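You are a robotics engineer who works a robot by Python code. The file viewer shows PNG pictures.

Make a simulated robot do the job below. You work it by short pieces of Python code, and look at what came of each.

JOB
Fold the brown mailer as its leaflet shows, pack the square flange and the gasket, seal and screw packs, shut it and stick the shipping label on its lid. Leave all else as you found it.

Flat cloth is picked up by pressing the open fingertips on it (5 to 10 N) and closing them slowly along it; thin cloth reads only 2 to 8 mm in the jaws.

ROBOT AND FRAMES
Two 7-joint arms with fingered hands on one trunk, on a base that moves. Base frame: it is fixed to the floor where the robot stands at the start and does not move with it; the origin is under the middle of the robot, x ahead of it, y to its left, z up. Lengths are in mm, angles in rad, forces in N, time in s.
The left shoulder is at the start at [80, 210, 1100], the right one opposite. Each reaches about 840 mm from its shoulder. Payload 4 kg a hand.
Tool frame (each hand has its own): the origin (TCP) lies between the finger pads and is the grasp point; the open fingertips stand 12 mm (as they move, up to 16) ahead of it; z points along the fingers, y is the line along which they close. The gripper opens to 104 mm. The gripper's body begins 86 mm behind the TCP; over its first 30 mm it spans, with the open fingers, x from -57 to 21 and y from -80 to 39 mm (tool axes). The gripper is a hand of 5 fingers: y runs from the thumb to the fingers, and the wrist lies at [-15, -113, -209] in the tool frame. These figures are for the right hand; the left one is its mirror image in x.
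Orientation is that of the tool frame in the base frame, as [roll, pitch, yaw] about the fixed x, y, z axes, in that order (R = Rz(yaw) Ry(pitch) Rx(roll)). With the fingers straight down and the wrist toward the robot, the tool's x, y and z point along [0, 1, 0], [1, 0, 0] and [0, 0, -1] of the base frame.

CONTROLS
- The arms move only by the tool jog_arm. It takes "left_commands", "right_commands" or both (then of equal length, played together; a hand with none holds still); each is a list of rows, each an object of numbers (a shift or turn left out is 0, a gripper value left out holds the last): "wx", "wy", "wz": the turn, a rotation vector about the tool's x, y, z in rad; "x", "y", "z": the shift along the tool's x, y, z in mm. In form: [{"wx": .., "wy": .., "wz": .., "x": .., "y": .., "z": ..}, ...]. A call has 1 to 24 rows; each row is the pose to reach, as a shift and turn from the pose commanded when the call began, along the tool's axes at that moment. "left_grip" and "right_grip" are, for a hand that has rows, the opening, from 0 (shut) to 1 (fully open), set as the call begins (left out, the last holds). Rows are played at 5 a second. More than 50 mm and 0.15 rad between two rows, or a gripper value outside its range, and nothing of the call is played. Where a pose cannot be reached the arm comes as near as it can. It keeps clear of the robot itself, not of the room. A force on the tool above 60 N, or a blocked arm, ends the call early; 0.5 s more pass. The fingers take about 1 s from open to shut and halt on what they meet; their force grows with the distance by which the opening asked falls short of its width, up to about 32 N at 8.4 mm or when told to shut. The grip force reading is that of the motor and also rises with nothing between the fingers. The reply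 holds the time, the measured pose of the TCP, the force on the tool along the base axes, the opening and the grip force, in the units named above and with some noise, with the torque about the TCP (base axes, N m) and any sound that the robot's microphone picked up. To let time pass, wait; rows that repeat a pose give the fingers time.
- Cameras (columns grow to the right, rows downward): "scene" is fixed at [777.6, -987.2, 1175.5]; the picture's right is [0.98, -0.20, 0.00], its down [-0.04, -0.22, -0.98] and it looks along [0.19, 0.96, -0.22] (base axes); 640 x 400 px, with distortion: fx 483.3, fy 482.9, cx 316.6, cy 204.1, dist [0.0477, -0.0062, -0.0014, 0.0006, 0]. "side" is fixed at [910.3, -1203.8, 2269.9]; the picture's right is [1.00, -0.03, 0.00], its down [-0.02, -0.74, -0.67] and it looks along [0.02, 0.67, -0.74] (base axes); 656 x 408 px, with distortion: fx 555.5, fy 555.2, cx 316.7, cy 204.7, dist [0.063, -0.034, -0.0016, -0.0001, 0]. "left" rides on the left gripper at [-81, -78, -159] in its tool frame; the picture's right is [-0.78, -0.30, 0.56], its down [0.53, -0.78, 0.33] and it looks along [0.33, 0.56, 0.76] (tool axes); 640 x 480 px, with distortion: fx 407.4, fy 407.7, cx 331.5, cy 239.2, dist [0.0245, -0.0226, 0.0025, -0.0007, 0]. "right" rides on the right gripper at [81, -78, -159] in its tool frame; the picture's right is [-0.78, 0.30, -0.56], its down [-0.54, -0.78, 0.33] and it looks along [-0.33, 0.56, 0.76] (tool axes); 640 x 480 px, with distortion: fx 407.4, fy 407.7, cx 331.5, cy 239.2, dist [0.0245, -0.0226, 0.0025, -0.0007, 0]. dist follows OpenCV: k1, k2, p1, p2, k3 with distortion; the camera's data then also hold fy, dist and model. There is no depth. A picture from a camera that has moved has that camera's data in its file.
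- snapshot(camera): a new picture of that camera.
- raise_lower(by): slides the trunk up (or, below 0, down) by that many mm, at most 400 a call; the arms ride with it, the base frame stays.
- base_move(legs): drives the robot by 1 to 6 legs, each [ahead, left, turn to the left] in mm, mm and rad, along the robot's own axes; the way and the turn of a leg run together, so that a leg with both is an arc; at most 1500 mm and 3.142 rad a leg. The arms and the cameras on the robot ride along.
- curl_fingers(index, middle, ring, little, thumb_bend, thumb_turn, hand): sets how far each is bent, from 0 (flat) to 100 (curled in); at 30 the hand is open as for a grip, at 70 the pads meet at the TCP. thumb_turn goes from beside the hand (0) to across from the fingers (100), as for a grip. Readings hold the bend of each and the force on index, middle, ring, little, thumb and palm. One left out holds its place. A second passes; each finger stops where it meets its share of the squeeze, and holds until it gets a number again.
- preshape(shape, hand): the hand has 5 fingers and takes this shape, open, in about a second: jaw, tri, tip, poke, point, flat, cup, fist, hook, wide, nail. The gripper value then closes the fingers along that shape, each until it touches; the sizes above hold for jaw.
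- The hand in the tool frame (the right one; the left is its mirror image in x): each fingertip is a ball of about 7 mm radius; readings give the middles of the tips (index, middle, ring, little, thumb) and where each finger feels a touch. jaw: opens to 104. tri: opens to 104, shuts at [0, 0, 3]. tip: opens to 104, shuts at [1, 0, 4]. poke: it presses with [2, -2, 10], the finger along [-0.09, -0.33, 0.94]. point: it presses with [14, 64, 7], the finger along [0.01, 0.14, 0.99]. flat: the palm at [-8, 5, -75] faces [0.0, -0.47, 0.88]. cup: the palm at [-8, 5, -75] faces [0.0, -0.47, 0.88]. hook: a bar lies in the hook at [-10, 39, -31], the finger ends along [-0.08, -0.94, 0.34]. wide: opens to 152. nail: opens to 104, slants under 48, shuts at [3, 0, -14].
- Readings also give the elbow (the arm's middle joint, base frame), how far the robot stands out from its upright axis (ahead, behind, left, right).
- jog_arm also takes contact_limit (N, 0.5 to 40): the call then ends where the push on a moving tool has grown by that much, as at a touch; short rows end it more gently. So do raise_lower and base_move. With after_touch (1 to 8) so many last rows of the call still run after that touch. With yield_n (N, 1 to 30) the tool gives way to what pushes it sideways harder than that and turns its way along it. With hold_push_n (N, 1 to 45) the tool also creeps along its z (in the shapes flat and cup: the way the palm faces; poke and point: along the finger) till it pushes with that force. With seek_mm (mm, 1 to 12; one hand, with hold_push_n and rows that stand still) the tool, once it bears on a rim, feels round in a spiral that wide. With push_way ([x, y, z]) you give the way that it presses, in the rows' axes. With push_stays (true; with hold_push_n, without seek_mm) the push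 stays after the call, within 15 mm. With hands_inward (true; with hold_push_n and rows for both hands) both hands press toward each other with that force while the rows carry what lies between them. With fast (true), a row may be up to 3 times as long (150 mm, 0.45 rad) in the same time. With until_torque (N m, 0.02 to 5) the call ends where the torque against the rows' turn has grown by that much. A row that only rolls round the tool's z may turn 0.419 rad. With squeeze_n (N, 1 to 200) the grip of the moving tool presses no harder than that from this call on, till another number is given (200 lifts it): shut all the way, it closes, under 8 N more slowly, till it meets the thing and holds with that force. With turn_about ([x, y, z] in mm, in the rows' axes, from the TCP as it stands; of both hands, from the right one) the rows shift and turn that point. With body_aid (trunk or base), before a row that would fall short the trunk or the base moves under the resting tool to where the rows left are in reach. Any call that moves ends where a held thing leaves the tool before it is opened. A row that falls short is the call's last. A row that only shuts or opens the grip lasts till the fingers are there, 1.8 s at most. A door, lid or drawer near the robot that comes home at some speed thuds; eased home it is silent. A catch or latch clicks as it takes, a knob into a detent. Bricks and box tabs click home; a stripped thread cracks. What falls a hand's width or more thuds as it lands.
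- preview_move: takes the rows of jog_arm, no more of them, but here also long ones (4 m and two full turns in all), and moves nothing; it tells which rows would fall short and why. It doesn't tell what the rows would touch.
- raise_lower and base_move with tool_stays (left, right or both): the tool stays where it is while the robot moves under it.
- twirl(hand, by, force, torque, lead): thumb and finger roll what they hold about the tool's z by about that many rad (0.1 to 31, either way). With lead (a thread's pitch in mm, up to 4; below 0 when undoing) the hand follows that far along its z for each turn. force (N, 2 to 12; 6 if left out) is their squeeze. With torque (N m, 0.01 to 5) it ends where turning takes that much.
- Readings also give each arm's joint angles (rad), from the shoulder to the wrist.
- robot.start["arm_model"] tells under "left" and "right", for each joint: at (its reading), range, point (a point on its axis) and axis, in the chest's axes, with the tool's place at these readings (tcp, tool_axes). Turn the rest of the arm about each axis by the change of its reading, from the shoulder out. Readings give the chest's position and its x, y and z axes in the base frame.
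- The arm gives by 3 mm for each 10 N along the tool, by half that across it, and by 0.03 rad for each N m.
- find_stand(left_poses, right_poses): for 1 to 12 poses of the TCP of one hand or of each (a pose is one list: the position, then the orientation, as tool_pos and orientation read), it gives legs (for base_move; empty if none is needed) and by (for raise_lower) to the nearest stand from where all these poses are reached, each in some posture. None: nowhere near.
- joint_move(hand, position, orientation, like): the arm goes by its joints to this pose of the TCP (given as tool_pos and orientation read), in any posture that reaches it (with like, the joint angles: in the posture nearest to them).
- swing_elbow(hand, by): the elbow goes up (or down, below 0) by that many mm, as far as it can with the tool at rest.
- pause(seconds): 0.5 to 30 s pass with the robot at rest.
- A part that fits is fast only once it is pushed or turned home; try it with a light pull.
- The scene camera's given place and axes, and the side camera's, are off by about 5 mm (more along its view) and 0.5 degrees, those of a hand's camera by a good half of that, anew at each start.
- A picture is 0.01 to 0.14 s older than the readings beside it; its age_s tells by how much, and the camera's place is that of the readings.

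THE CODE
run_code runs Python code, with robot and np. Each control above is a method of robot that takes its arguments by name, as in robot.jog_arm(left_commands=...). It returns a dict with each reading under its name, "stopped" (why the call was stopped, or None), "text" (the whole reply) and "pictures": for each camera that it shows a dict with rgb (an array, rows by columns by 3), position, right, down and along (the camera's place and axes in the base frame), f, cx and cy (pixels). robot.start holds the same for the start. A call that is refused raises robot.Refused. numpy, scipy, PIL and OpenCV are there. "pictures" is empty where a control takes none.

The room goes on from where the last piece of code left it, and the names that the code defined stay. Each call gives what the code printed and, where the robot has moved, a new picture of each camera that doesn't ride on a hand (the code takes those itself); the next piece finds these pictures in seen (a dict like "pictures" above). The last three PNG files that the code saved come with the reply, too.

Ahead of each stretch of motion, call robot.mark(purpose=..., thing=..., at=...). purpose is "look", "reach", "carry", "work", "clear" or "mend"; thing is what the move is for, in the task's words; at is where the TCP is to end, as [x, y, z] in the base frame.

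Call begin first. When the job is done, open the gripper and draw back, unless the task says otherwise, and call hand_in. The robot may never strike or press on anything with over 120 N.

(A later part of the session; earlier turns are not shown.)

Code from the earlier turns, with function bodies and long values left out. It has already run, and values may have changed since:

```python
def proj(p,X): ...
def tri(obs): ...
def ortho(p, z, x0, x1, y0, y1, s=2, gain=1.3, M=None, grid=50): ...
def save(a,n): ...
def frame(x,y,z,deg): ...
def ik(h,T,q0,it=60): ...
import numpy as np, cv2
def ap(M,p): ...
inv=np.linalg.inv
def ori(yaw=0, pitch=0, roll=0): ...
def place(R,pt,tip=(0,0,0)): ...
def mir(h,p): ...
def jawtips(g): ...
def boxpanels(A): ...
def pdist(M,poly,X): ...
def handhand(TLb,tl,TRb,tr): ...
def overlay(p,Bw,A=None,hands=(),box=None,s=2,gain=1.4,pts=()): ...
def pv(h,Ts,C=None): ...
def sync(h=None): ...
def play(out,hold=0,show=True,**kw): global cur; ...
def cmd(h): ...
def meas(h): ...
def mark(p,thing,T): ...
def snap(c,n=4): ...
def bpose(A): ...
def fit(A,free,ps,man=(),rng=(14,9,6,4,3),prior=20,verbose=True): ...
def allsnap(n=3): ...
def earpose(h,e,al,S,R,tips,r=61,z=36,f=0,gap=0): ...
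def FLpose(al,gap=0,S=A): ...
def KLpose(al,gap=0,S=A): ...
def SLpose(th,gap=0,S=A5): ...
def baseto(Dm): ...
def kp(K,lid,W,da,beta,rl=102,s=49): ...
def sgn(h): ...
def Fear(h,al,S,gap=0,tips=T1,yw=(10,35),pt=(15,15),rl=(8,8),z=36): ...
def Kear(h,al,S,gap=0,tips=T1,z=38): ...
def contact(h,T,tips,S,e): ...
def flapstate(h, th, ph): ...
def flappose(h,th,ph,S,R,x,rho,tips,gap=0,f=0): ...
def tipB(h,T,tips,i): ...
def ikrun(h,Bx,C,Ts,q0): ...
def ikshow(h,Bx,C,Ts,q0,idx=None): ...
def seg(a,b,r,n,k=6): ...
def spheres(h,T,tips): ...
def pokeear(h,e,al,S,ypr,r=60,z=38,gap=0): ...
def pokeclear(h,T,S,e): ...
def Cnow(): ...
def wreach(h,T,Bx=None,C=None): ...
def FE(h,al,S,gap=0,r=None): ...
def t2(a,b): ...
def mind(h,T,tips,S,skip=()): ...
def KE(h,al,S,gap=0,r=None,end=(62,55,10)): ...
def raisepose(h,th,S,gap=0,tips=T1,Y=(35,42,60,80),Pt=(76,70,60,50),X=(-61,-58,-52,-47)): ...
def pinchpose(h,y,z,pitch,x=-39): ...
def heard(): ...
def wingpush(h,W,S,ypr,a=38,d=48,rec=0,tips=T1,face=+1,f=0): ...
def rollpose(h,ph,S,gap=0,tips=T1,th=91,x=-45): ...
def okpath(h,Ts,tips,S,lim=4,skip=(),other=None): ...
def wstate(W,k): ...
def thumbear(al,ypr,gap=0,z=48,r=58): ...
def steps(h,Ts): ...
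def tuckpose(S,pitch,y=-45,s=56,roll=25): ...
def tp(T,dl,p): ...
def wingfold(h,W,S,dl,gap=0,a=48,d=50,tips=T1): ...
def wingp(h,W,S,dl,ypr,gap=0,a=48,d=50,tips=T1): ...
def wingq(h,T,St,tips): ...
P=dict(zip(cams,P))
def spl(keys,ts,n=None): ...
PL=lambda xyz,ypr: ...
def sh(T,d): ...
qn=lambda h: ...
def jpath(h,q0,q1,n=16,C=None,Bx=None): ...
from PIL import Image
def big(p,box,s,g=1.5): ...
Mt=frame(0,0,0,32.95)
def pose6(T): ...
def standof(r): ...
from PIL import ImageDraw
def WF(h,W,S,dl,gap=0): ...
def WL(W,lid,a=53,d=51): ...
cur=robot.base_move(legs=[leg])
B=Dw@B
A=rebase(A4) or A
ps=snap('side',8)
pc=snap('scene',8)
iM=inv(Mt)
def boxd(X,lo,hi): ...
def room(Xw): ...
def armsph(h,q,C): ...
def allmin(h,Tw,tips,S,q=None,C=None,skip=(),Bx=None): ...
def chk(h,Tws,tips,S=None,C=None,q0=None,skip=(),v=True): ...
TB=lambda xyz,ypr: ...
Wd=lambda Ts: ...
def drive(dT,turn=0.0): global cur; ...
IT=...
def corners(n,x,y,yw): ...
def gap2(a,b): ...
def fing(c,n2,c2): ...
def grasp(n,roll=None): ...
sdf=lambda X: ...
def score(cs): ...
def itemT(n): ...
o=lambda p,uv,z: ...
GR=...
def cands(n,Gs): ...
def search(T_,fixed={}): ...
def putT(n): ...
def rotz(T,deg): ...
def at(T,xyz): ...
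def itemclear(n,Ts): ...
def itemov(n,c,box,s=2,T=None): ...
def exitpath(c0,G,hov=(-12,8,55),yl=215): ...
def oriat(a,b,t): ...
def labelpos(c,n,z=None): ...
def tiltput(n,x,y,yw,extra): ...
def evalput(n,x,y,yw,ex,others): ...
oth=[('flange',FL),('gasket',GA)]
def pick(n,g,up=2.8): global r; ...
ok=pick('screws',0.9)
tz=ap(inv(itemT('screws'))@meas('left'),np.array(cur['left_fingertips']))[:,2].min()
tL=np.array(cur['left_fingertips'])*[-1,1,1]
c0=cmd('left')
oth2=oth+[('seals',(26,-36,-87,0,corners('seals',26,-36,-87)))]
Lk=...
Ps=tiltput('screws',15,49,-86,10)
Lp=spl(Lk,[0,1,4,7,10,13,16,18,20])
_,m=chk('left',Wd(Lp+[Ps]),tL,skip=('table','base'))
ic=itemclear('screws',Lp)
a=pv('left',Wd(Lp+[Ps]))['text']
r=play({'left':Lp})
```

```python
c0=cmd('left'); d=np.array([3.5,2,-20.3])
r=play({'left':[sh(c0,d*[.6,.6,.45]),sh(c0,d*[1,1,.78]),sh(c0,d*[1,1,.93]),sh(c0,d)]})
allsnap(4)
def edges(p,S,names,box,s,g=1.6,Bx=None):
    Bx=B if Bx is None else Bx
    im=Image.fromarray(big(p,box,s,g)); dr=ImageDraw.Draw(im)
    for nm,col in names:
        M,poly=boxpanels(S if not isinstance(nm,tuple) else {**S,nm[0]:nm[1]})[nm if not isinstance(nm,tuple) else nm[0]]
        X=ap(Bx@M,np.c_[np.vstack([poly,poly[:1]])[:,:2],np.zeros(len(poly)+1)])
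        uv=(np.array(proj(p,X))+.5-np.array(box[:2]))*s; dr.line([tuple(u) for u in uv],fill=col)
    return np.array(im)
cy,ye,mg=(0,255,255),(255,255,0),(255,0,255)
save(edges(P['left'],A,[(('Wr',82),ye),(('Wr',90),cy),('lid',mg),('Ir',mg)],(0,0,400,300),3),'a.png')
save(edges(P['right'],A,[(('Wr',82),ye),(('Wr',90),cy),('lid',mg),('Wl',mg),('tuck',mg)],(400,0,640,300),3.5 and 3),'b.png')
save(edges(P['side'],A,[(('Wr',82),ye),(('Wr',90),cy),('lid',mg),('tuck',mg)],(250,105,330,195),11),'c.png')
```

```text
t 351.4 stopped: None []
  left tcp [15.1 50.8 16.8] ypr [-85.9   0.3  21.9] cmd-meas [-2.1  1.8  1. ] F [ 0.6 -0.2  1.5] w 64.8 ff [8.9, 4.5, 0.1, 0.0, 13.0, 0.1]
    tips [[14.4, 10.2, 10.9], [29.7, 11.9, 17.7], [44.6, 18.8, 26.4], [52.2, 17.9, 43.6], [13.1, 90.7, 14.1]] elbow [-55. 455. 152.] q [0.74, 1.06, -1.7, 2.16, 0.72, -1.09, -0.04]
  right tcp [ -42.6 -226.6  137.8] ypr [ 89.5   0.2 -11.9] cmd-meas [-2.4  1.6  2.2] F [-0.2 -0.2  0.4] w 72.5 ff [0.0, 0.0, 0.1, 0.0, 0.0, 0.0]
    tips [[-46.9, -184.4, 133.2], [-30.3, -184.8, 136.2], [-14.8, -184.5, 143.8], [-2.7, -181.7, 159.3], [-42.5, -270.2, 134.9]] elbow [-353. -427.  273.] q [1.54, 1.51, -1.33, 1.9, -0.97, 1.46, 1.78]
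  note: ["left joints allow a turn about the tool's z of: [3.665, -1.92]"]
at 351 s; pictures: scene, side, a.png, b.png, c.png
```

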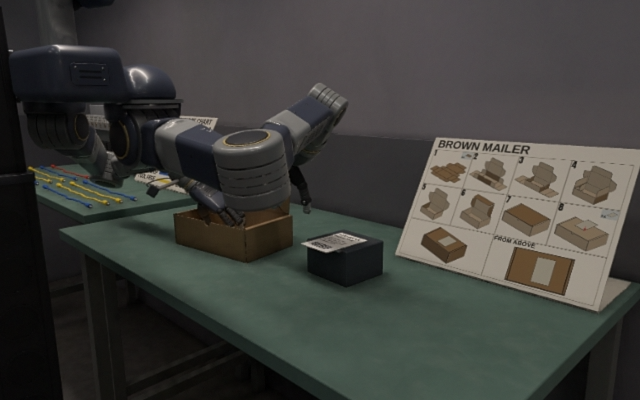

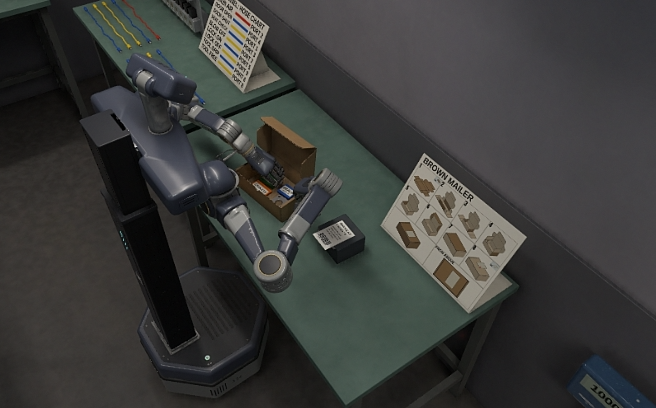

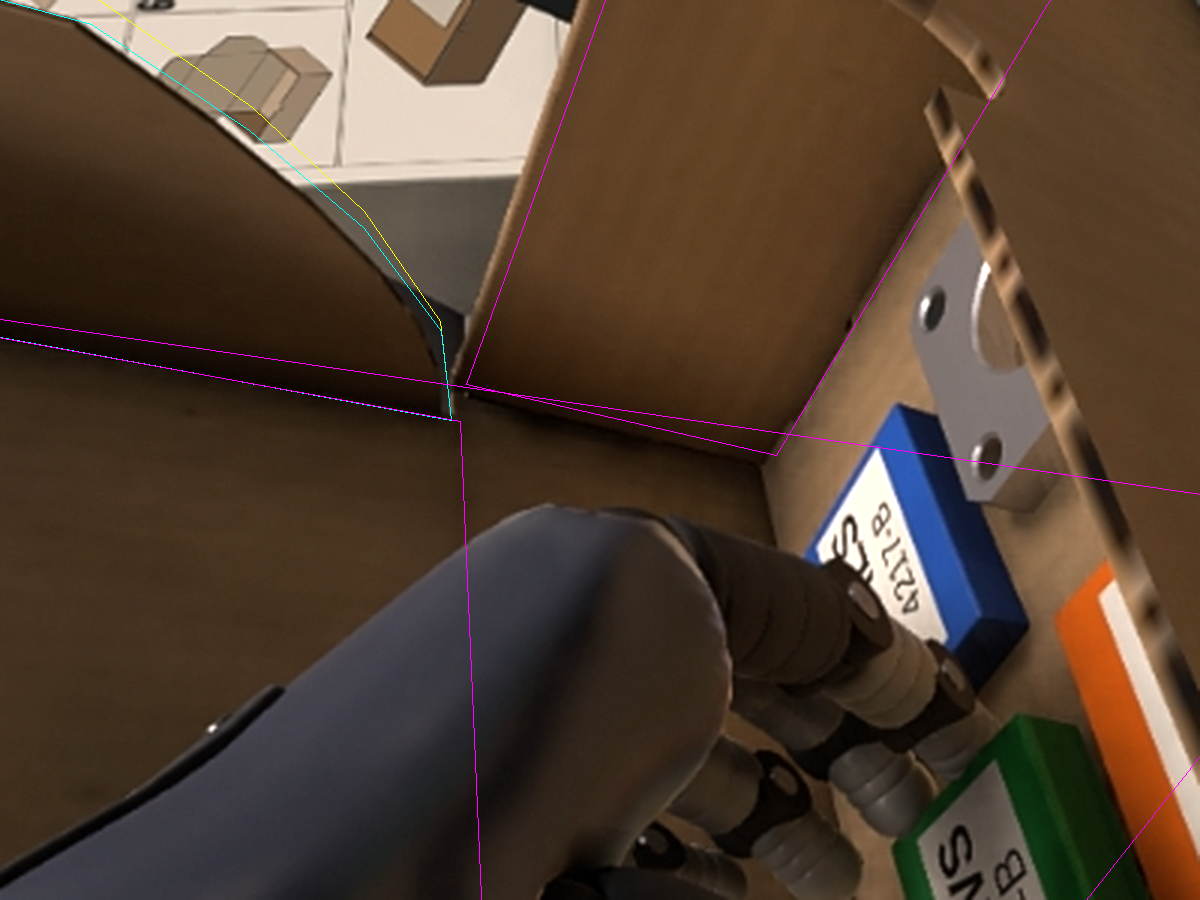

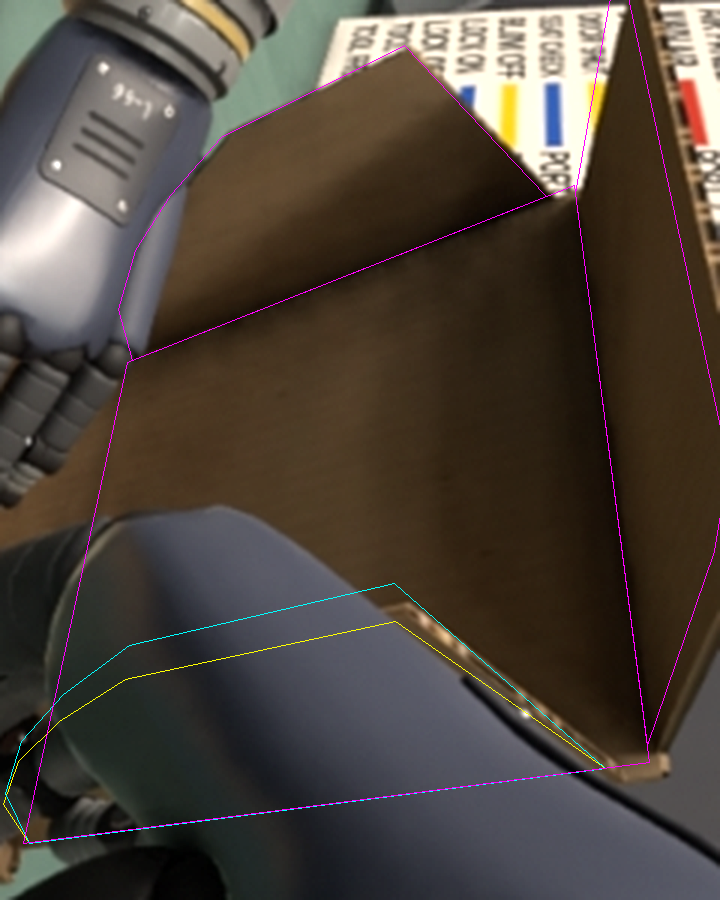

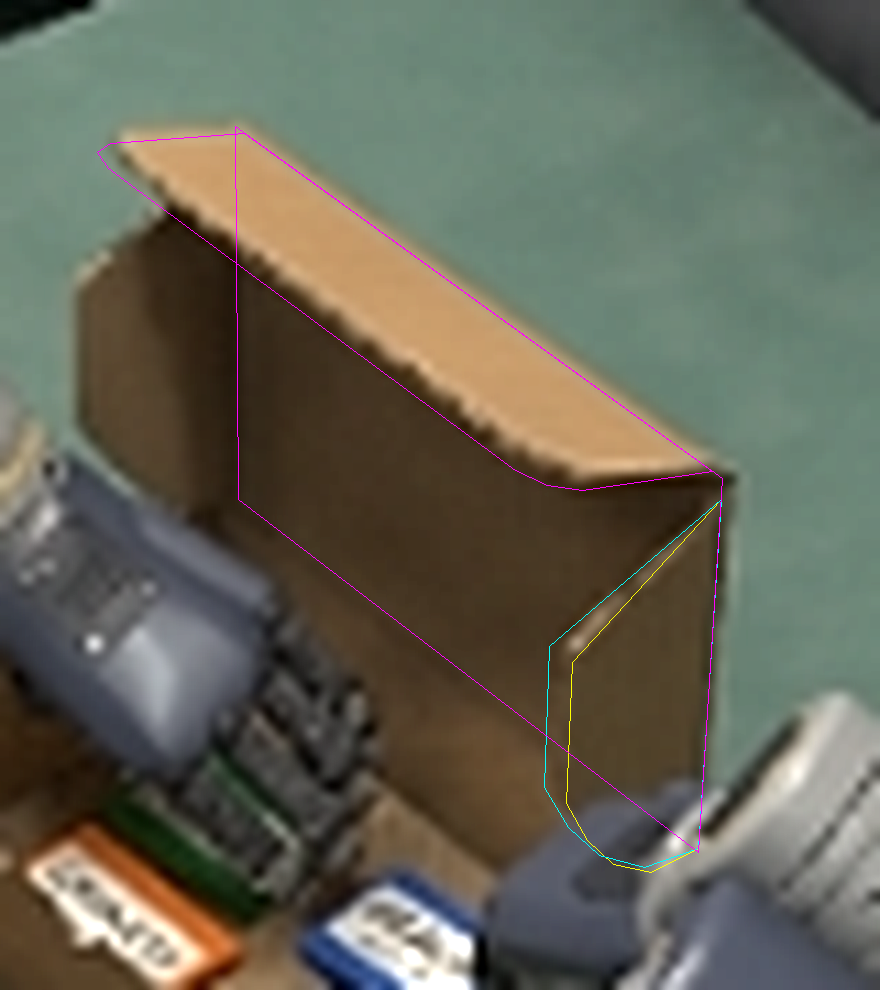

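```python
A.update(Wr=86,tuck=66.5,lid=-1.5)
def LS(lam,tau=None,K=None,**k):
    K=float(np.interp(lam,[-4,15],[87.7,89.5])) if K is None else K
    S={**A,'K':K,'lid':lam+90-K,**k}
    if tau is not None: S['tuck']=tau
    return S
for nm in ('lid','tuck'):
    M,poly=boxpanels(LS(62,104))[nm]; print(nm,np.round(M,2).tolist(),poly.tolist())
M,poly=boxpanels(A)['F']; print(np.round(ap(M,np.c_[poly,np.zeros(len(poly))]),1).tolist())
M,poly=boxpanels(A)['Ir']; print(np.round(ap(M,np.c_[poly,np.zeros(len(poly))]),1).tolist())
print(np.round(inv(B)@Cnow(),2).tolist())
print(np.round(jawtips(.76),1).tolist(), np.array(cur['right_fingertips']).tolist())
```

```text
lid [[-0.88, 0.0, -0.47, 80.17], [0.0, 1.0, 0.0, 0.0], [0.47, 0.0, -0.88, 76.0], [0.0, 0.0, 0.0, 1.0]] [[0.0, -114.5], [154.0, -114.5], [154.0, 114.5], [0.0, 114.5]]
tuck [[-0.24, 0.0, 0.97, -55.8], [0.0, 1.0, 0.0, 0.0], [-0.97, 0.0, -0.24, 148.3], [0.0, 0.0, 0.0, 1.0]] [[0.0, -110.0], [58.0, -110.0], [68.0, -105.0], [72.0, -95.0], [72.0, 95.0], [68.0, 105.0], [58.0, 110.0], [0.0, 110.0]]
[[-79.5, 122.5, -1.0], [-80.2, 122.5, 76.0], [-80.2, -122.5, 76.0], [-79.5, -122.5, -1.0]]
[[-76.0, -120.0, 76.0], [-73.0, -120.0, 0.0], [73.0, -120.0, 0.0], [76.0, -120.0, 76.0]]
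[[0.99, 0.12, 0.0, -357.57], [-0.12, 0.99, 0.0, 85.65], [0.0, 0.0, 1.0, 297.7], [0.0, 0.0, 0.0, 1.0]]
[[6.0, 46.0, 3.2], [-10.8, 46.4, 4.2], [-27.6, 47.0, 0.4], [-43.0, 45.7, -17.3], [0.0, -46.8, 2.2]] [[5.5, 42.1, 3.7], [-11.3, 41.9, 4.2], [-28.1, 42.4, -0.1], [-43.1, 45.3, -12.8], [0.1, -43.6, 2.8]]
at 351 s; pictures: none, as the robot has not moved
```

```python
TA=np.array([[6,46.0,3.2],[-10.8,46.4,4.2],[-27.6,47,0.4],[-43,47,-14.5],[0,-46.3,2.3]]); TBt=np.array(cur['right_fingertips'])
def Apose(lam,a=85,y=76,gap=0,S=None):
    S=LS(lam) if S is None else S; M,_=boxpanels(S)['lid']; I=lambda v: np.interp(lam,[-4,30,62,90],v)
    return place(ori(I((-92,-90,-86,-82)),I((38,38,38,38)),I((-22,-15,-4,8))),ap(M,[a,y,-8.7-gap]),mir('left',TA[0]))
def Bpose(lam,tau,s=50,y=-40,gap=0,S=None):
    S=LS(lam,tau) if S is None else S; M,_=boxpanels(S)['tuck']; I=lambda v: np.interp(lam,[-4,30,62,90],v)
    return place(ori(I((28,26,24,24)),I((40,45,52,52)),I((14,22,30,30))),ap(M,[s,y,-8.7-gap]),TBt[0])
def others(h,T,tips,S,e):
    M,poly=boxpanels(S)[e]; Sp,Rr,N=spheres(h,T,tips); d=pdist(M,poly,Sp)-Rr; k=np.array([n!='index3' for n in N]); i=np.where(k,d,99).argmin(); return round(float(d[i]),1),N[i],round(float(d[~k].min()),1)
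CS=[(-4,66.5),(0,78),(6,88),(14,93),(23,96),(32,99),(41,102),(49,105),(55,107),(60,107),(64,107),(68,106)]
for lam,tau in CS:
    S=LS(lam,tau); Ta,Tb=Apose(lam),Bpose(lam,tau)
    print(lam,tau,'tip',np.round(ap(boxpanels(S)['tuck'][0],[72,0,0])[[0,2]],1),'A',others('left',Ta,TA,S,'lid'),allmin('left',B@Ta,TA,S,skip=('lid',)),'B',others('right',Tb,TBt,S,'tuck'),allmin('right',B@Tb,TBt,S,skip=('tuck',)),handhand(Ta,TA,Tb,TBt)[0])
for lam in (75,83,90): S=LS(lam,95); Ta=Apose(lam); print(lam,others('left',Ta,TA,S,'lid'),allmin('left',B@Ta,TA,S,skip=('lid',)))
for bx,by,hd in ((-500,75,-14),(-520,75,-14),(-520,60,-20),(-530,90,-7)):
    C1=B@frame(bx,by,297.7,hd); print((bx,by,hd),'table',np.round(ap(iM,C1[:3,3])))
    qa,_=chk('left',Wd([PL((60,200,140),(-88,25,-10))]+[Apose(l) for l in (-4,14,32,49,62,75,90)]),TA,C=C1,skip=('lid','tuck','Wl'))
    qb,_=chk('right',Wd([PL((-130,-170,170),(55,35,12)),PL((-60,-100,230),(40,38,13))]+[Bpose(l,t) for l,t in CS[::2]+CS[-1:]]),TBt,C=C1,skip=('lid','tuck','Wr'))
    print('   ',pv('left',Wd([PL((60,200,140),(-88,25,-10))]+[Apose(l) for l in (-4,14,32,49,62,75,90)]),C1)['text'][:90].replace('\n',' '),'|',pv('right',Wd([PL((-130,-170,170),(55,35,12)),PL((-60,-100,230),(40,38,13))]+[Bpose(l,t) for l,t in CS]),C1)['text'][:120].replace('\n',' '))
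```

```text
-4 66.5 tip [ 29.5 262.8] A (4.6, 'index2', 0.5) (13.9, 'Wl', 'index1') B (1.9, 'middle3', 0.5) (27.0, 'lid', 'ring3') 143.0
0 78 tip [ 11.7 244.9] A (5.4, 'index2', 0.5) (15.4, 'Wl', 'index1') B (-1.1, 'middle3', 0.5) (24.1, 'lid', 'ring3') 141.5
6 88 tip [ -6.6 224.1] A (6.5, 'index2', 0.5) (17.7, 'Wl', 'index1') B (-5.0, 'ring3', 0.5) (19.3, 'lid', 'little3') 137.8
14 93 tip [-25.8 204.4] A (7.9, 'index2', 0.5) (20.4, 'Wl', 'index1') B (-6.8, 'ring3', 0.5) (17.4, 'lid', 'little3') 135.9
23 96 tip [-43.  182.8] A (9.4, 'index2', 0.5) (23.0, 'Wl', 'index2') B (-8.1, 'ring3', 0.5) (18.2, 'lid', 'little3') 134.7
32 99 tip [-55.8 159.4] A (10.7, 'index2', 0.5) (20.8, 'Sl', 'thumb3') B (-7.7, 'middle3', 0.5) (16.0, 'Wr', 'little2') 133.4
41 102 tip [-64.2 134.7] A (10.8, 'middle3', 0.5) (17.2, 'Sl', 'thumb3') B (-9.3, 'little2', 0.5) (10.5, 'Wr', 'little2') 132.2
49 105 tip [-67.6 112.3] A (9.5, 'middle3', 0.5) (14.8, 'Tl', 'thumb3') B (-9.4, 'little2', 0.5) (5.5, 'Wr', 'little2') 130.9
55 107 tip [-68.2  95.9] A (8.4, 'middle3', 0.5) (14.3, 'Sl', 'thumb3') B (-9.2, 'ring2', 0.5) (1.0, 'Wr', 'little1') 130.1
60 107 tip [-69.4  82.8] A (7.5, 'middle3', 0.5) (14.4, 'Sl', 'thumb3') B (-9.4, 'ring2', 0.5) (-1.2, 'Wr', 'little1') 130.1
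64 107 tip [-69.5  72.4] A (6.7, 'middle3', 0.5) (14.5, 'Sl', 'thumb3') B (-9.1, 'ring2', 0.5) (-2.3, 'Wr', 'little1') 130.1
68 106 tip [-70.1  62.1] A (6.0, 'middle3', 0.5) (14.6, 'Sl', 'thumb3') B (-8.8, 'ring2', 0.5) (-2.3, 'Wr', 'little1') 130.5
75 (4.7, 'middle3', 0.5) (14.8, 'Sl', 'thumb3')
83 (3.1, 'middle3', 0.5) (15.0, 'Sl', 'thumb3')
90 (1.8, 'middle3', 0.5) (15.1, 'Sl', 'thumb3')
(-500, 75, -14) table [ 279. -265. 1099.]
left [75.4, 33.7, 26.0, 20.8, 14.8, 14.5, 14.8, 15.1] (14.5, 'Sl', 'thumb3') err 0.0 q [1.42, 0.85, -1.51, 1.71, 2.0, -0.93, -1.3] q4 [0.3 1.7] elbow z 901
right [107.8, 116.3, 127.6, 100.2, 56.1, 23.3, 27.2, 12.1, 1.4] (1.4, 'F', 'index3') err 0.0 q [1.59, 0.52, -1.89, 1.79, -1.04, 0.71, 1.88] q4 [1.7 2. ] elbow z 843
    every row is in reach left fingertips at the last pose, as now bent (base frame): [[795.0, | every row is in reach right fingertips at the last pose, as now bent (base frame): [[834.0, 274.0, 887.0], [850.0, 276.0
(-520, 75, -14) table [ 259. -268. 1099.]
left [75.4, 33.7, 26.0, 20.8, 14.8, 6.1, 11.6, 15.1] (6.1, 'table', 'elbow') err 6.0 q [0.94, 0.43, -0.64, 1.64, 1.5, -1.43, -1.22] q4 [0.  1.6] elbow z 820
right [107.8, 116.3, 127.6, 100.2, 56.1, 23.3, 27.2, 12.1, 1.4] (1.4, 'F', 'index3') err 0.0 q [1.45, 0.52, -1.77, 1.73, -1.04, 0.7, 1.89] q4 [1.7 1.9] elbow z 841
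    left hand would fall short: row 2 (row 2: joint 4 at its end (1 is at the shoulder); short | every row is in reach right fingertips at the last pose, as now bent (base frame): [[847.0, 289.0, 887.0], [863.0, 291.0
(-520, 60, -20) table [ 261. -283. 1099.]
left [75.4, 33.7, 26.0, 20.8, 14.8, 14.5, 14.8, 15.1] (14.5, 'Sl', 'thumb3') err 0.0 q [1.58, 0.88, -1.51, 1.68, 2.07, -1.0, -1.37] q4 [0.2 1.7] elbow z 908
right [107.8, 116.3, 127.6, 100.2, 56.1, 23.3, 27.2, 12.1, 1.4] (1.4, 'F', 'index3') err 0.0 q [1.17, 0.49, -1.65, 1.68, -1.08, 0.66, 1.92] q4 [1.6 1.9] elbow z 836
    every row is in reach left fingertips at the last pose, as now bent (base frame): [[754.0, | every row is in reach right fingertips at the last pose, as now bent (base frame): [[806.0, 336.0, 887.0], [822.0, 340.0
(-530, 90, -7) table [ 247. -255. 1099.]
left [75.4, 33.7, 26.0, 20.8, 14.8, 14.5, 14.8, 15.1] (14.5, 'Sl', 'thumb3') err 26.0 q [1.03, 0.88, -1.36, 1.52, 1.99, -0.91, -1.3] q4 [0.  1.5] elbow z 905
right [107.8, 116.3, 127.6, 100.2, 56.1, 23.3, 27.2, 12.1, 1.4] (1.4, 'F', 'index3') err 0.0 q [1.69, 0.56, -1.84, 1.75, -0.98, 0.75, 1.86] q4 [1.7 2. ] elbow z 848
    left hand would fall short: row 2 (row 2: joint 4 at its end (1 is at the shoulder); short | every row is in reach right fingertips at the last pose, as now bent (base frame): [[893.0, 237.0, 887.0], [910.0, 237.0
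at 351 s; pictures: scene, side
```

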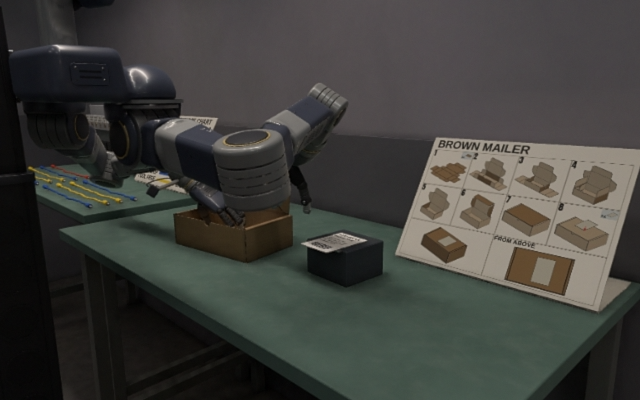

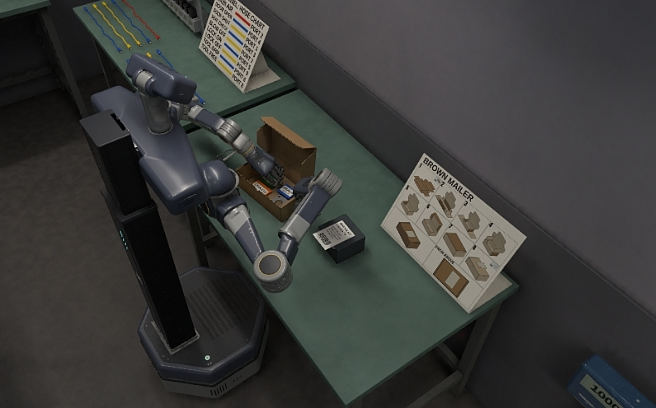

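```python
def Apose(lam,a=74,y=76,gap=0,S=None):
    S=LS(lam) if S is None else S; M,_=boxpanels(S)['lid']; I=lambda v: np.interp(lam,[-4,30,62,90],v)
    return place(ori(I((-90,-89,-86,-82)),I((38,38,38,38)),I((-21,-14,-3,9))),ap(M,[a,y,-8.4-gap]),mir('left',TA[0]))
def Bpose(lam,tau,s=50,y=-45,gap=0,S=None):
    S=LS(lam,tau) if S is None else S; M,_=boxpanels(S)['tuck']; I=lambda v: np.interp(lam,[-4,30,62,90],v)
    T=place(ori(I((14,12,10,10)),I((36,39,43,43)),I((3,0,-4,-4))),ap(M,[s,y,-8.4]),TBt[1])
    z=ap(inv(M)@T,TBt[:3])[:,2].max(); return sh(T,M[:3,2]*(-8.4-z-gap))
def rest(h,T,tips,S,e):
    M,poly=boxpanels(S)[e]; Sp,Rr,N=spheres(h,T,tips); d=pdist(M,poly,Sp)-Rr; k=np.array([not n.endswith('3') or n[0] in 'tl' for n in N]); i=np.where(k,d,99).argmin(); return round(float(d[i]),1),N[i],np.round(ap(inv(M)@T,np.array([mir(h,t) for t in tips[:3]]))[:,[0,2]],0).tolist()
CS=[(-4,66.5),(3,73),(11,81),(20,89),(29,95),(38,100),(46,104),(53,106),(58,107),(62,107),(65.5,106.5)]
for lam,tau in CS:
    S=LS(lam,tau); Ta,Tb=Apose(lam),Bpose(lam,tau)
    print(lam,tau,'A',others('left',Ta,TA,S,'lid')[:2],allmin('left',B@Ta,TA,S,skip=('lid',)),'B',rest('right',Tb,TBt,S,'tuck'),allmin('right',B@Tb,TBt,S,skip=('tuck',)))
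for bx,by,hd in ((-490,75,-14),(-500,70,-20),(-490,95,-14),(-500,95,-20)):
    C1=B@frame(bx,by,297.7,hd); print((bx,by,hd),'table',np.round(ap(iM,C1[:3,3])))
    La=[PL((60,200,140),(-88,25,-10))]+[Apose(l) for l in (-4,14,32,49,62,75,90)]; Rb=[PL((-130,-170,170),(55,35,12)),PL((-60,-100,230),(30,36,8))]+[Bpose(l,t) for l,t in CS]
    qa,_=chk('left',Wd(La),TA,C=C1,skip=('lid','tuck','Wl','Sl','Tl','Il'))
    qb,_=chk('right',Wd(Rb),TBt,C=C1,skip=('lid','tuck','Wr','F','Fr','Sr','Tr','Ir','Fl','base'))
    print('   ',pv('left',Wd(La),C1)['text'][:90].replace('\n',' '),'|',pv('right',Wd(Rb),C1)['text'][:160].replace('\n',' '))
```

```text
-4 66.5 A (3.6, 'index2') (11.5, 'Wl', 'index1') B (10.2, 'index2', [[55.0, -8.0], [50.0, -9.0], [49.0, -13.0]]) (42.7, 'lid', 'middle3')
3 73 A (5.0, 'index2') (14.4, 'Wl', 'index1') B (13.3, 'index2', [[55.0, -8.0], [50.0, -8.0], [49.0, -12.0]]) (41.8, 'lid', 'ring3')
11 81 A (6.6, 'index2') (17.6, 'Wl', 'index1') B (15.0, 'little3', [[54.0, -9.0], [50.0, -8.0], [48.0, -12.0]]) (41.1, 'lid', 'ring3')
20 89 A (8.2, 'index2') (18.1, 'Tl', 'thumb3') B (14.6, 'little3', [[54.0, -10.0], [50.0, -8.0], [47.0, -11.0]]) (40.4, 'lid', 'ring3')
29 95 A (9.6, 'index2') (16.4, 'Sl', 'thumb3') B (13.6, 'little3', [[53.0, -11.0], [50.0, -8.0], [47.0, -11.0]]) (39.5, 'lid', 'little3')
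38 100 A (10.6, 'index2') (14.8, 'Tl', 'thumb3') B (12.3, 'little3', [[52.0, -11.0], [50.0, -8.0], [47.0, -10.0]]) (36.6, 'lid', 'little3')
46 104 A (9.9, 'middle3') (14.1, 'Sl', 'thumb3') B (10.9, 'little3', [[51.0, -11.0], [50.0, -8.0], [46.0, -10.0]]) (32.6, 'lid', 'ring2')
53 106 A (8.7, 'middle3') (14.3, 'Sl', 'thumb3') B (9.7, 'little3', [[51.0, -11.0], [50.0, -8.0], [46.0, -10.0]]) (29.5, 'lid', 'ring2')
58 107 A (7.8, 'middle3') (14.4, 'Sl', 'thumb3') B (8.9, 'little3', [[51.0, -11.0], [50.0, -8.0], [46.0, -10.0]]) (27.5, 'lid', 'ring2')
62 107 A (7.0, 'middle3') (14.5, 'Sl', 'thumb3') B (8.4, 'little3', [[51.0, -11.0], [50.0, -8.0], [46.0, -10.0]]) (16.6, 'F', 'index3')
65.5 106.5 A (6.4, 'middle3') (14.6, 'Sl', 'thumb3') B (7.6, 'little3', [[51.0, -11.0], [50.0, -8.0], [46.0, -9.0]]) (7.2, 'F', 'index3')
(-490, 75, -14) table [ 289. -264. 1099.]
left [77.5, 26.7, 22.4, 20.3, 17.3, 17.5, 17.9, 18.4] (17.3, 'Kl', 'thumb3') err 0.0 q [1.43, 0.85, -1.52, 1.72, 1.99, -0.92, -1.31] q4 [0.5 1.7] elbow z 901
right [118.1, 162.2, 141.8, 138.8, 136.8, 139.8, 130.8, 105.5, 82.2, 62.3, 47.9, 36.6, 27.3] (27.3, 'table', 'thumb3') err 0.0 q [0.33, 1.46, -2.42, 2.27, -0.43, -1.7, 2.08] q4 [1.8 2.4] elbow z 1004
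    every row is in reach left fingertips at the last pose, as now bent (base frame): [[796.0, | right hand would fall short: row 3, 4, 5, 6, 7, 8, 9, 10, 11, 12, 13 (row 3: joint 5, 7 at its end (1 is at the shoulder); short by 18.0 mm and 0.07 rad; anothe
(-500, 70, -20) table [ 280. -270. 1099.]
left [77.5, 26.7, 22.4, 20.3, 17.3, 17.5, 17.9, 18.4] (17.3, 'Kl', 'thumb3') err 0.0 q [1.61, 0.87, -1.55, 1.74, 2.03, -0.95, -1.35] q4 [0.6 1.7] elbow z 905
right [118.1, 162.2, 141.8, 138.8, 136.8, 139.8, 130.8, 105.5, 82.2, 62.3, 47.9, 36.6, 27.3] (27.3, 'table', 'thumb3') err 0.0 q [0.2, 1.51, -2.35, 2.18, -0.35, -1.59, 2.11] q4 [1.7 2.3] elbow z 1009
    every row is in reach left fingertips at the last pose, as now bent (base frame): [[756.0, | right hand would fall short: row 3, 4, 5, 6, 7, 8, 9, 10, 11, 12, 13 (row 3: joint 5, 7 at its end (1 is at the shoulder); short by 19.0 mm and 0.07 rad; anothe
(-490, 95, -14) table [ 286. -244. 1099.]
left [77.5, 26.7, 22.4, 20.3, 17.3, 17.5, 17.9, 18.4] (17.3, 'Kl', 'thumb3') err 0.0 q [1.38, 0.84, -1.53, 1.74, 1.95, -0.86, -1.27] q4 [0.6 1.7] elbow z 899
right [118.1, 162.2, 141.8, 138.8, 136.8, 139.8, 130.8, 105.5, 82.2, 62.3, 47.9, 36.6, 27.3] (27.3, 'table', 'thumb3') err 0.0 q [0.49, 1.43, -2.43, 2.29, -0.53, -1.6, 2.02] q4 [1.7 2.4] elbow z 1006
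    every row is in reach left fingertips at the last pose, as now bent (base frame): [[811.0, | right hand would fall short: row 3, 4, 5, 6, 7, 8, 9, 10, 11, 12, 13 (row 3: joint 5, 7 at its end (1 is at the shoulder); short by 9.0 mm and 0.035 rad; anothe
(-500, 95, -20) table [ 276. -246. 1099.]
left [77.5, 26.7, 22.4, 20.3, 17.3, 17.5, 17.9, 18.4] (17.3, 'Kl', 'thumb3') err 0.0 q [1.56, 0.85, -1.56, 1.76, 1.98, -0.88, -1.3] q4 [0.6 1.8] elbow z 902
right [118.1, 162.2, 141.8, 138.8, 136.8, 139.8, 130.8, 105.5, 82.2, 62.3, 47.9, 36.6, 27.3] (27.3, 'table', 'thumb3') err 0.0 q [0.39, 1.46, -2.34, 2.21, -0.47, -1.47, 2.03] q4 [1.6 2.3] elbow z 1011
    every row is in reach left fingertips at the last pose, as now bent (base frame): [[777.0, | right hand would fall short: row 3, 4, 5, 6, 7, 8, 9, 10, 11, 12, 13 (row 3: joint 5, 7 at its end (1 is at the shoulder); short by 8.0 mm and 0.035 rad; anothe
at 351 s; pictures: scene, side
```

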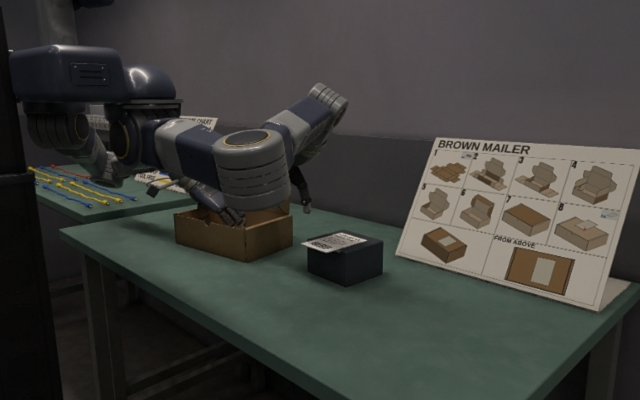

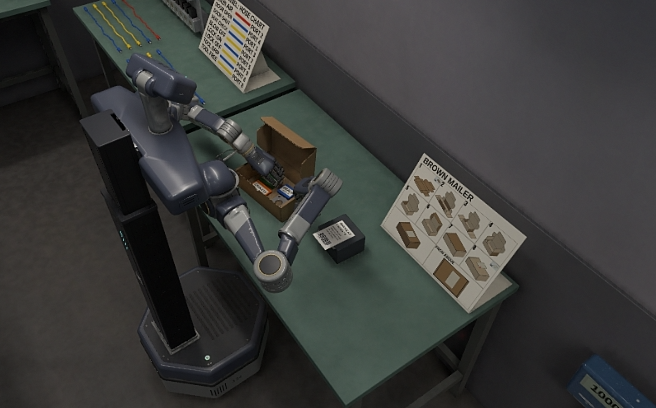

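```python
C0=Cnow(); C1=B@frame(-492,85,297.7,-15); C1[2,3]=C0[2,3]; Dw=C1@inv(C0); Db=inv(B)@Dw@B
def NP(W,gap=0): return wingp('right',W,A,0,(62,35,14),gap=gap,a=78,d=58,tips=TBt)[0]
sync('right'); c0=cmd('right')
Rk=[c0,at(oriat(c0,NP(86),.7),(-5,-190,135)),NP(86,7),NP(91),NP(96.5),NP(86,8),sh(NP(86,30),(0,0,12))]
Rp=spl(Rk,[0,4,7,8,9,11,13]); print(steps('right',Rp),np.round(Rp[-1][:3,3]))
qR,_=chk('right',Wd(Rp),TBt,skip=('Wr',)); print([others('right',T,TBt,A,'Wr') for T in Rp[4:]])
Rb=[Bpose(l,t) for l,t in CS]
start=Db@Rp[-1]; print('start',np.round(start[:3,3]))
for tgt in (sh(Bpose(-4,66.5),(-45,0,35)),sh(Bpose(-4,66.5),(-70,-20,30)),sh(Bpose(-4,66.5),(-25,0,45))):
  for like in ([1.0,1.0,-1.3,2.1,.3,-1.0,.6],[.8,1.3,-1.6,2.0,.3,-1.0,.8]):
    q1,e,a_=ik('right',inv(C1)@B@tgt,np.array(like)); J=jpath('right',qR,q1,C=C1)
    m=[allmin('right',B@T,TBt,A,qR+(q1-qR)*t,C1) for T,t in zip(J,np.linspace(0,1,16))]
    print(np.round(tgt[:3,3]),np.round(qR,2),np.round(q1,2),min(m),np.round(J[5][:3,3]),np.round(J[10][:3,3]))
chk('right',Wd(Rb),TBt,C=C1,q0=q1,skip=('lid','tuck','Wr','F','Fr','Sr','Tr','Ir','Fl','base'))
ikshow('right',B,C1,Rb,q1,[0,3,6,10])
```

```text
(np.float64(14.100165350786648), 0.14142634977559437) [  21. -191.  147.]
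right [44.6, 44.2, 47.5, 54.0, 49.9, 41.1, 33.4, 25.8, 20.9, 26.4, 34.1, 42.6, 52.7] (20.9, 'lid', 'little3') err 0.0 q [1.41, 1.24, -1.42, 1.55, -0.67, 1.37, 1.99] q4 [1.6 1.8] elbow z 988
[(23.0, 'middle3', 18.1), (19.0, 'index2', 13.0), (13.7, 'middle3', 7.2), (1.6, 'middle3', -4.9), (-4.0, 'middle3', -7.6), (2.8, 'middle3', -3.7), (14.7, 'middle3', 8.2), (25.3, 'middle3', 18.8), (36.7, 'middle3', 30.1)]
start [-156. -242.  147.]
[-30. -43. 275.] [ 1.4  1.2 -1.4  1.6 -0.7  1.4  2. ] [ 0.6  1.3 -1.   2.1  0.7 -1.3  0.8] (31.0, 'tuck', 'middle3') [ -12. -154.  339.] [  35. -113.  389.]
[-30. -43. 275.] [ 1.4  1.2 -1.4  1.6 -0.7  1.4  2. ] [ 0.7  1.5 -1.1  2.1  0.7 -1.1  1. ] (31.0, 'tuck', 'middle3') [ -22. -153.  326.] [  26. -101.  379.]
[-55. -63. 270.] [ 1.4  1.2 -1.4  1.6 -0.7  1.4  2. ] [ 0.7  1.3 -1.   2.2  0.7 -1.3  0.8] (45.0, 'tuck', 'ring3') [ -23. -159.  344.] [  15. -126.  391.]
[-55. -63. 270.] [ 1.4  1.2 -1.4  1.6 -0.7  1.4  2. ] [ 0.8  1.5 -1.1  2.2  0.8 -1.1  1. ] (45.0, 'tuck', 'ring3') [ -34. -157.  331.] [   5. -113.  382.]
[-10. -43. 285.] [ 1.4  1.2 -1.4  1.6 -0.7  1.4  2. ] [ 0.5  1.3 -1.   2.   0.7 -1.3  0.8] (35.2, 'tuck', 'middle3') [  -6. -160.  341.] [  49. -121.  395.]
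[-10. -43. 285.] [ 1.4  1.2 -1.4  1.6 -0.7  1.4  2. ] [ 0.6  1.5 -1.1  2.   0.8 -1.1  0.9] (35.2, 'tuck', 'middle3') [ -16. -158.  327.] [  40. -108.  384.]
right [141.8, 138.8, 134.3, 112.6, 93.7, 81.8, 80.6, 62.3, 47.9, 36.6, 27.3] (27.3, 'table', 'thumb3') err 0.0 q [1.02, 0.84, -2.27, 2.27, -0.74, -1.14, 1.37] q4 [2.  2.4] elbow z 908
   0 [0.62, 1.38, -1.26, 2.0, 0.59, -1.02, 0.95] err 0 0.00 elbowB [-301. -377.  236.] wrist/chest [ 348. -119.   44.]
   3 [0.73, 1.19, -1.47, 2.31, 0.23, -1.17, 1.09] err 0 0.00 elbowB [-338. -382.  184.] wrist/chest [ 265. -128.  -13.]
   6 [0.9, 0.92, -1.96, 2.37, -0.37, -1.16, 1.2] err 0 0.00 elbowB [-393. -370.  124.] wrist/chest [ 215. -124.  -95.]
   10 [1.02, 0.84, -2.27, 2.27, -0.74, -1.14, 1.37] err 0 0.00 elbowB [-420. -364.  107.] wrist/chest [ 197. -117. -156.]
at 351 s; pictures: none, as the robot has not moved
```

```python
C1=B@frame(-494,88,297.7,-16); C1[2,3]=C0[2,3]; Dw=C1@inv(C0); Db=inv(B)@Dw@B
Apre=PL((60,205,132),(-88,30,-12)); Lend=inv(Db)@Apre; print(np.round(Lend[:3,3]))
c0=cmd('left')
Lk=[c0,c0,sh(c0,(-2,0,16)),PL((-6,50,70),(-86,0,19)),PL((-35,70,114),(-86,0,13)),PL((-51,160,130),(-85,0,8)),at(oriat(PL((0,0,0),(-85,0,8)),Lend,.35),(25,228,135)),Lend]
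Lp=spl(Lk,[0,2,3,5,7,10,13,18]); Rp2=Rp+[Rp[-1]]*(len(Lp)-len(Rp)); print(steps('left',Lp))
qL,m=chk('left',Wd(Lp),TA,skip=('table','base')); print(min(handhand(a_,TA,b_,TBt)[0] for a_,b_ in zip(Lp,Rp2)))
def arc(C0,C1,t):
    d=inv(C0)@C1; th=np.arctan2(d[1,0],d[0,0]); V=lambda th: np.array([[np.sin(th),-(1-np.cos(th))],[1-np.cos(th),np.sin(th)]])/th
    l=np.linalg.solve(V(th),d[:2,3]); p_=V(th*t+1e-9)@l*t; return C0@frame(p_[0],p_[1],0,np.rad2deg(th*t)),[float(l[0]),float(l[1]),float(th)]
for h,T,q,tp_ in (('left',Lp[-1],qL,TA),('right',Rp[-1],qR,TBt)):
    print(h,[allmin(h,arc(C0,C1,t)[0]@inv(C0)@B@T,tp_,A,q,arc(C0,C1,t)[0]) for t in (0,.25,.5,.75,1)])
print(arc(C0,C1,1)[1])
a=pv('left',Wd(Lp))['text']; b=pv('right',Wd(Rp))['text']; print(a[:150],b[:150])
```

```text
[171. 289. 132.]
(np.float64(38.56675928505256), 0.0806315966711264)
left [12.4, 12.4, 12.4, 13.7, 15.0, 15.2, 27.2, 30.0, 24.6, 17.4, 26.3, 39.0, 55.1, 50.2, 45.9, 44.2, 47.7, 57.8] (12.4, 'Il', 'thumb3') err 0.0 q [1.0, 1.14, -0.97, 1.07, 2.08, -1.68, -1.15] q4 [1.1 2.4] elbow z 944
126.8
left [(57.8, 'table2', 'elbow'), (61.5, 'table2', 'elbow'), (67.4, 'table2', 'elbow'), (60.4, 'lid', 'index3'), (39.5, 'lid', 'ring3')]
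right [(30.1, 'Wr', 'index3'), (47.6, 'stand', 'thumb3'), (44.5, 'label', 'thumb3'), (62.7, 'label', 'thumb3'), (98.4, 'label', 'little3')]
[-134.31789129618295, -24.835333143682586, -0.15833104488250238]
every row is in reach
left fingertips at the last pose, as now bent (base frame): [[764.0, 506.0, 952.0], [775.0, 518.0, 949.0], [782.0, 535.0, 946.0] every row is in reach
right fingertips at the last pose, as now bent (base frame): [[928.0, 110.0, 972.0], [943.0, 116.0, 968.0], [960.0, 120.0, 968.0
at 351 s; pictures: scene, side
```

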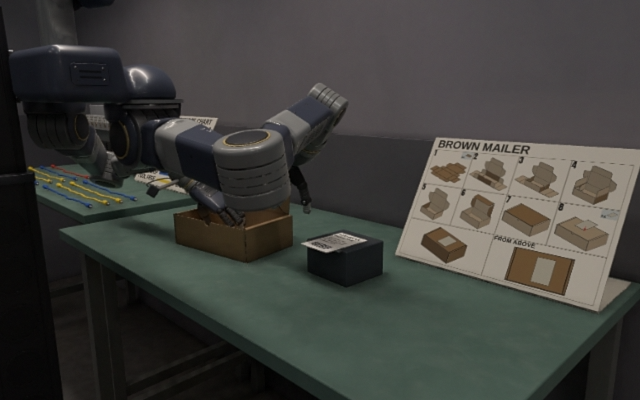

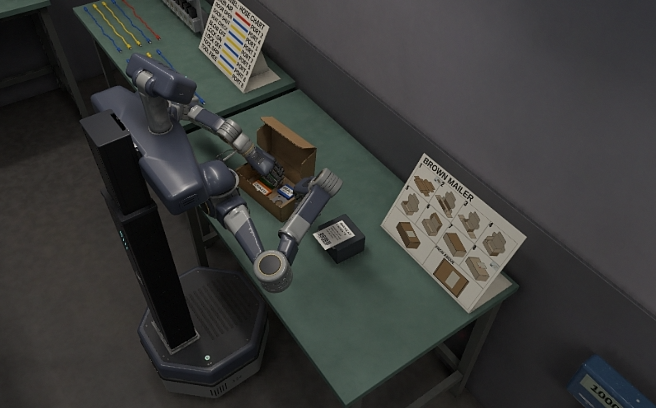

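```python
ch=[]
for nm,a_,b_ in (('BR',(244,92),(186,193)),('TR',(268,27),(217,118))):
    X=tri([(ps,a_),(pc,b_)]); X=X[0] if isinstance(X,tuple) else X; ch.append(ap(iM,np.array(X)[:3])); print(nm,np.round(ch[-1]))
_room0=room
def room(Xw):
    o=_room0(Xw); X=ap(iM,Xw); e=ch[1]-ch[0]; L_=np.linalg.norm(e); e=e/L_; e2=np.array([0,1.,0]); e2=e2-e*(e@e2); e2/=np.linalg.norm(e2)
    o['chart']=boxd((X-ch[0])@np.array([e,e2,np.cross(e,e2)]).T,(-5,0,-3),(L_,420,3)); return o
qL,m=chk('left',Wd(Lp),TA,skip=('table','base'))
assert m[0]>10 and a.startswith('every') and b.startswith('every')
mark('clear','screw pack',Lp[-1])
r=play({'left':Lp,'right':Rp2},left_grip=0.76)
allsnap(4)
A4=fit({**A,'Wr':90},['x','y','yaw','lid'],[P['side'],P['scene'],P['right']])
save(edges(P['right'],A4,[(('Wr',86),ye),(('Wr',94),cy),('lid',mg),('Wl',mg),('tuck',mg),('Ir',mg)],(0,0,640,480),2,Bx=B@bpose(A4)),'b.png')
save(edges(P['side'],A4,[(('Wr',86),ye),(('Wr',94),cy),('lid',mg),('tuck',mg)],(230,105,330,225),9,Bx=B@bpose(A4)),'c.png')
```

```text
BR [973. 295. 824.]
TR [1113.  292. 1085.]
left [12.4, 12.4, 12.4, 13.7, 15.0, 15.2, 27.2, 30.0, 24.6, 17.4, 26.3, 39.0, 55.1, 50.2, 45.9, 44.2, 47.7, 57.8] (12.4, 'Il', 'thumb3') err 0.0 q [1.0, 1.14, -0.97, 1.07, 2.08, -1.68, -1.15] q4 [1.1 2.4] elbow z 944
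t 355.5 stopped: None []
  left tcp [175.8 286.8 131.2] ypr [-79.2  30.4 -11.8] cmd-meas [-4.7  1.8  0.8] F [-1.   0.1  0. ] w 79.9 ff [0.0, 0.0, 0.1, 0.1, 0.0, 0.0]
    tips [[176.8, 245.3, 152.4], [192.8, 246.2, 149.5], [210.5, 248.3, 149.7], [227.8, 257.7, 158.8], [166.7, 325.9, 104.2]] elbow [-95. 498. 160.] q [0.98, 1.13, -0.94, 1.07, 2.07, -1.69, -1.14]
  right tcp [  21.9 -189.   148.9] ypr [62.1 35.1 14.1] cmd-meas [-0.5 -2.3 -1.8] F [-0.1 -0.   0.8] w 72.5 ff [0.0, 0.0, 0.0, 0.0, 0.0, 0.1]
    tips [[33.1, -154.5, 171.3], [48.5, -159.9, 167.4], [64.0, -167.7, 167.8], [78.4, -178.2, 176.5], [5.3, -218.8, 121.6]] elbow [-316. -416.  200.] q [1.42, 1.25, -1.42, 1.56, -0.66, 1.36, 1.99]
  note: ["left joints allow a turn about the tool's z of: [0.698, -4.014]", "right joints allow a turn about the tool's z of: [1.047, -2.269]"]
fit {'x': '-3.9(0.1)', 'y': '-3.6(0.2)', 'yaw': '0.3(0.1)', 'lid': '-3.2(0.1)'} n [336, 153, 221] med 1.01
at 355 s; pictures: scene, side, b.png, c.png
```

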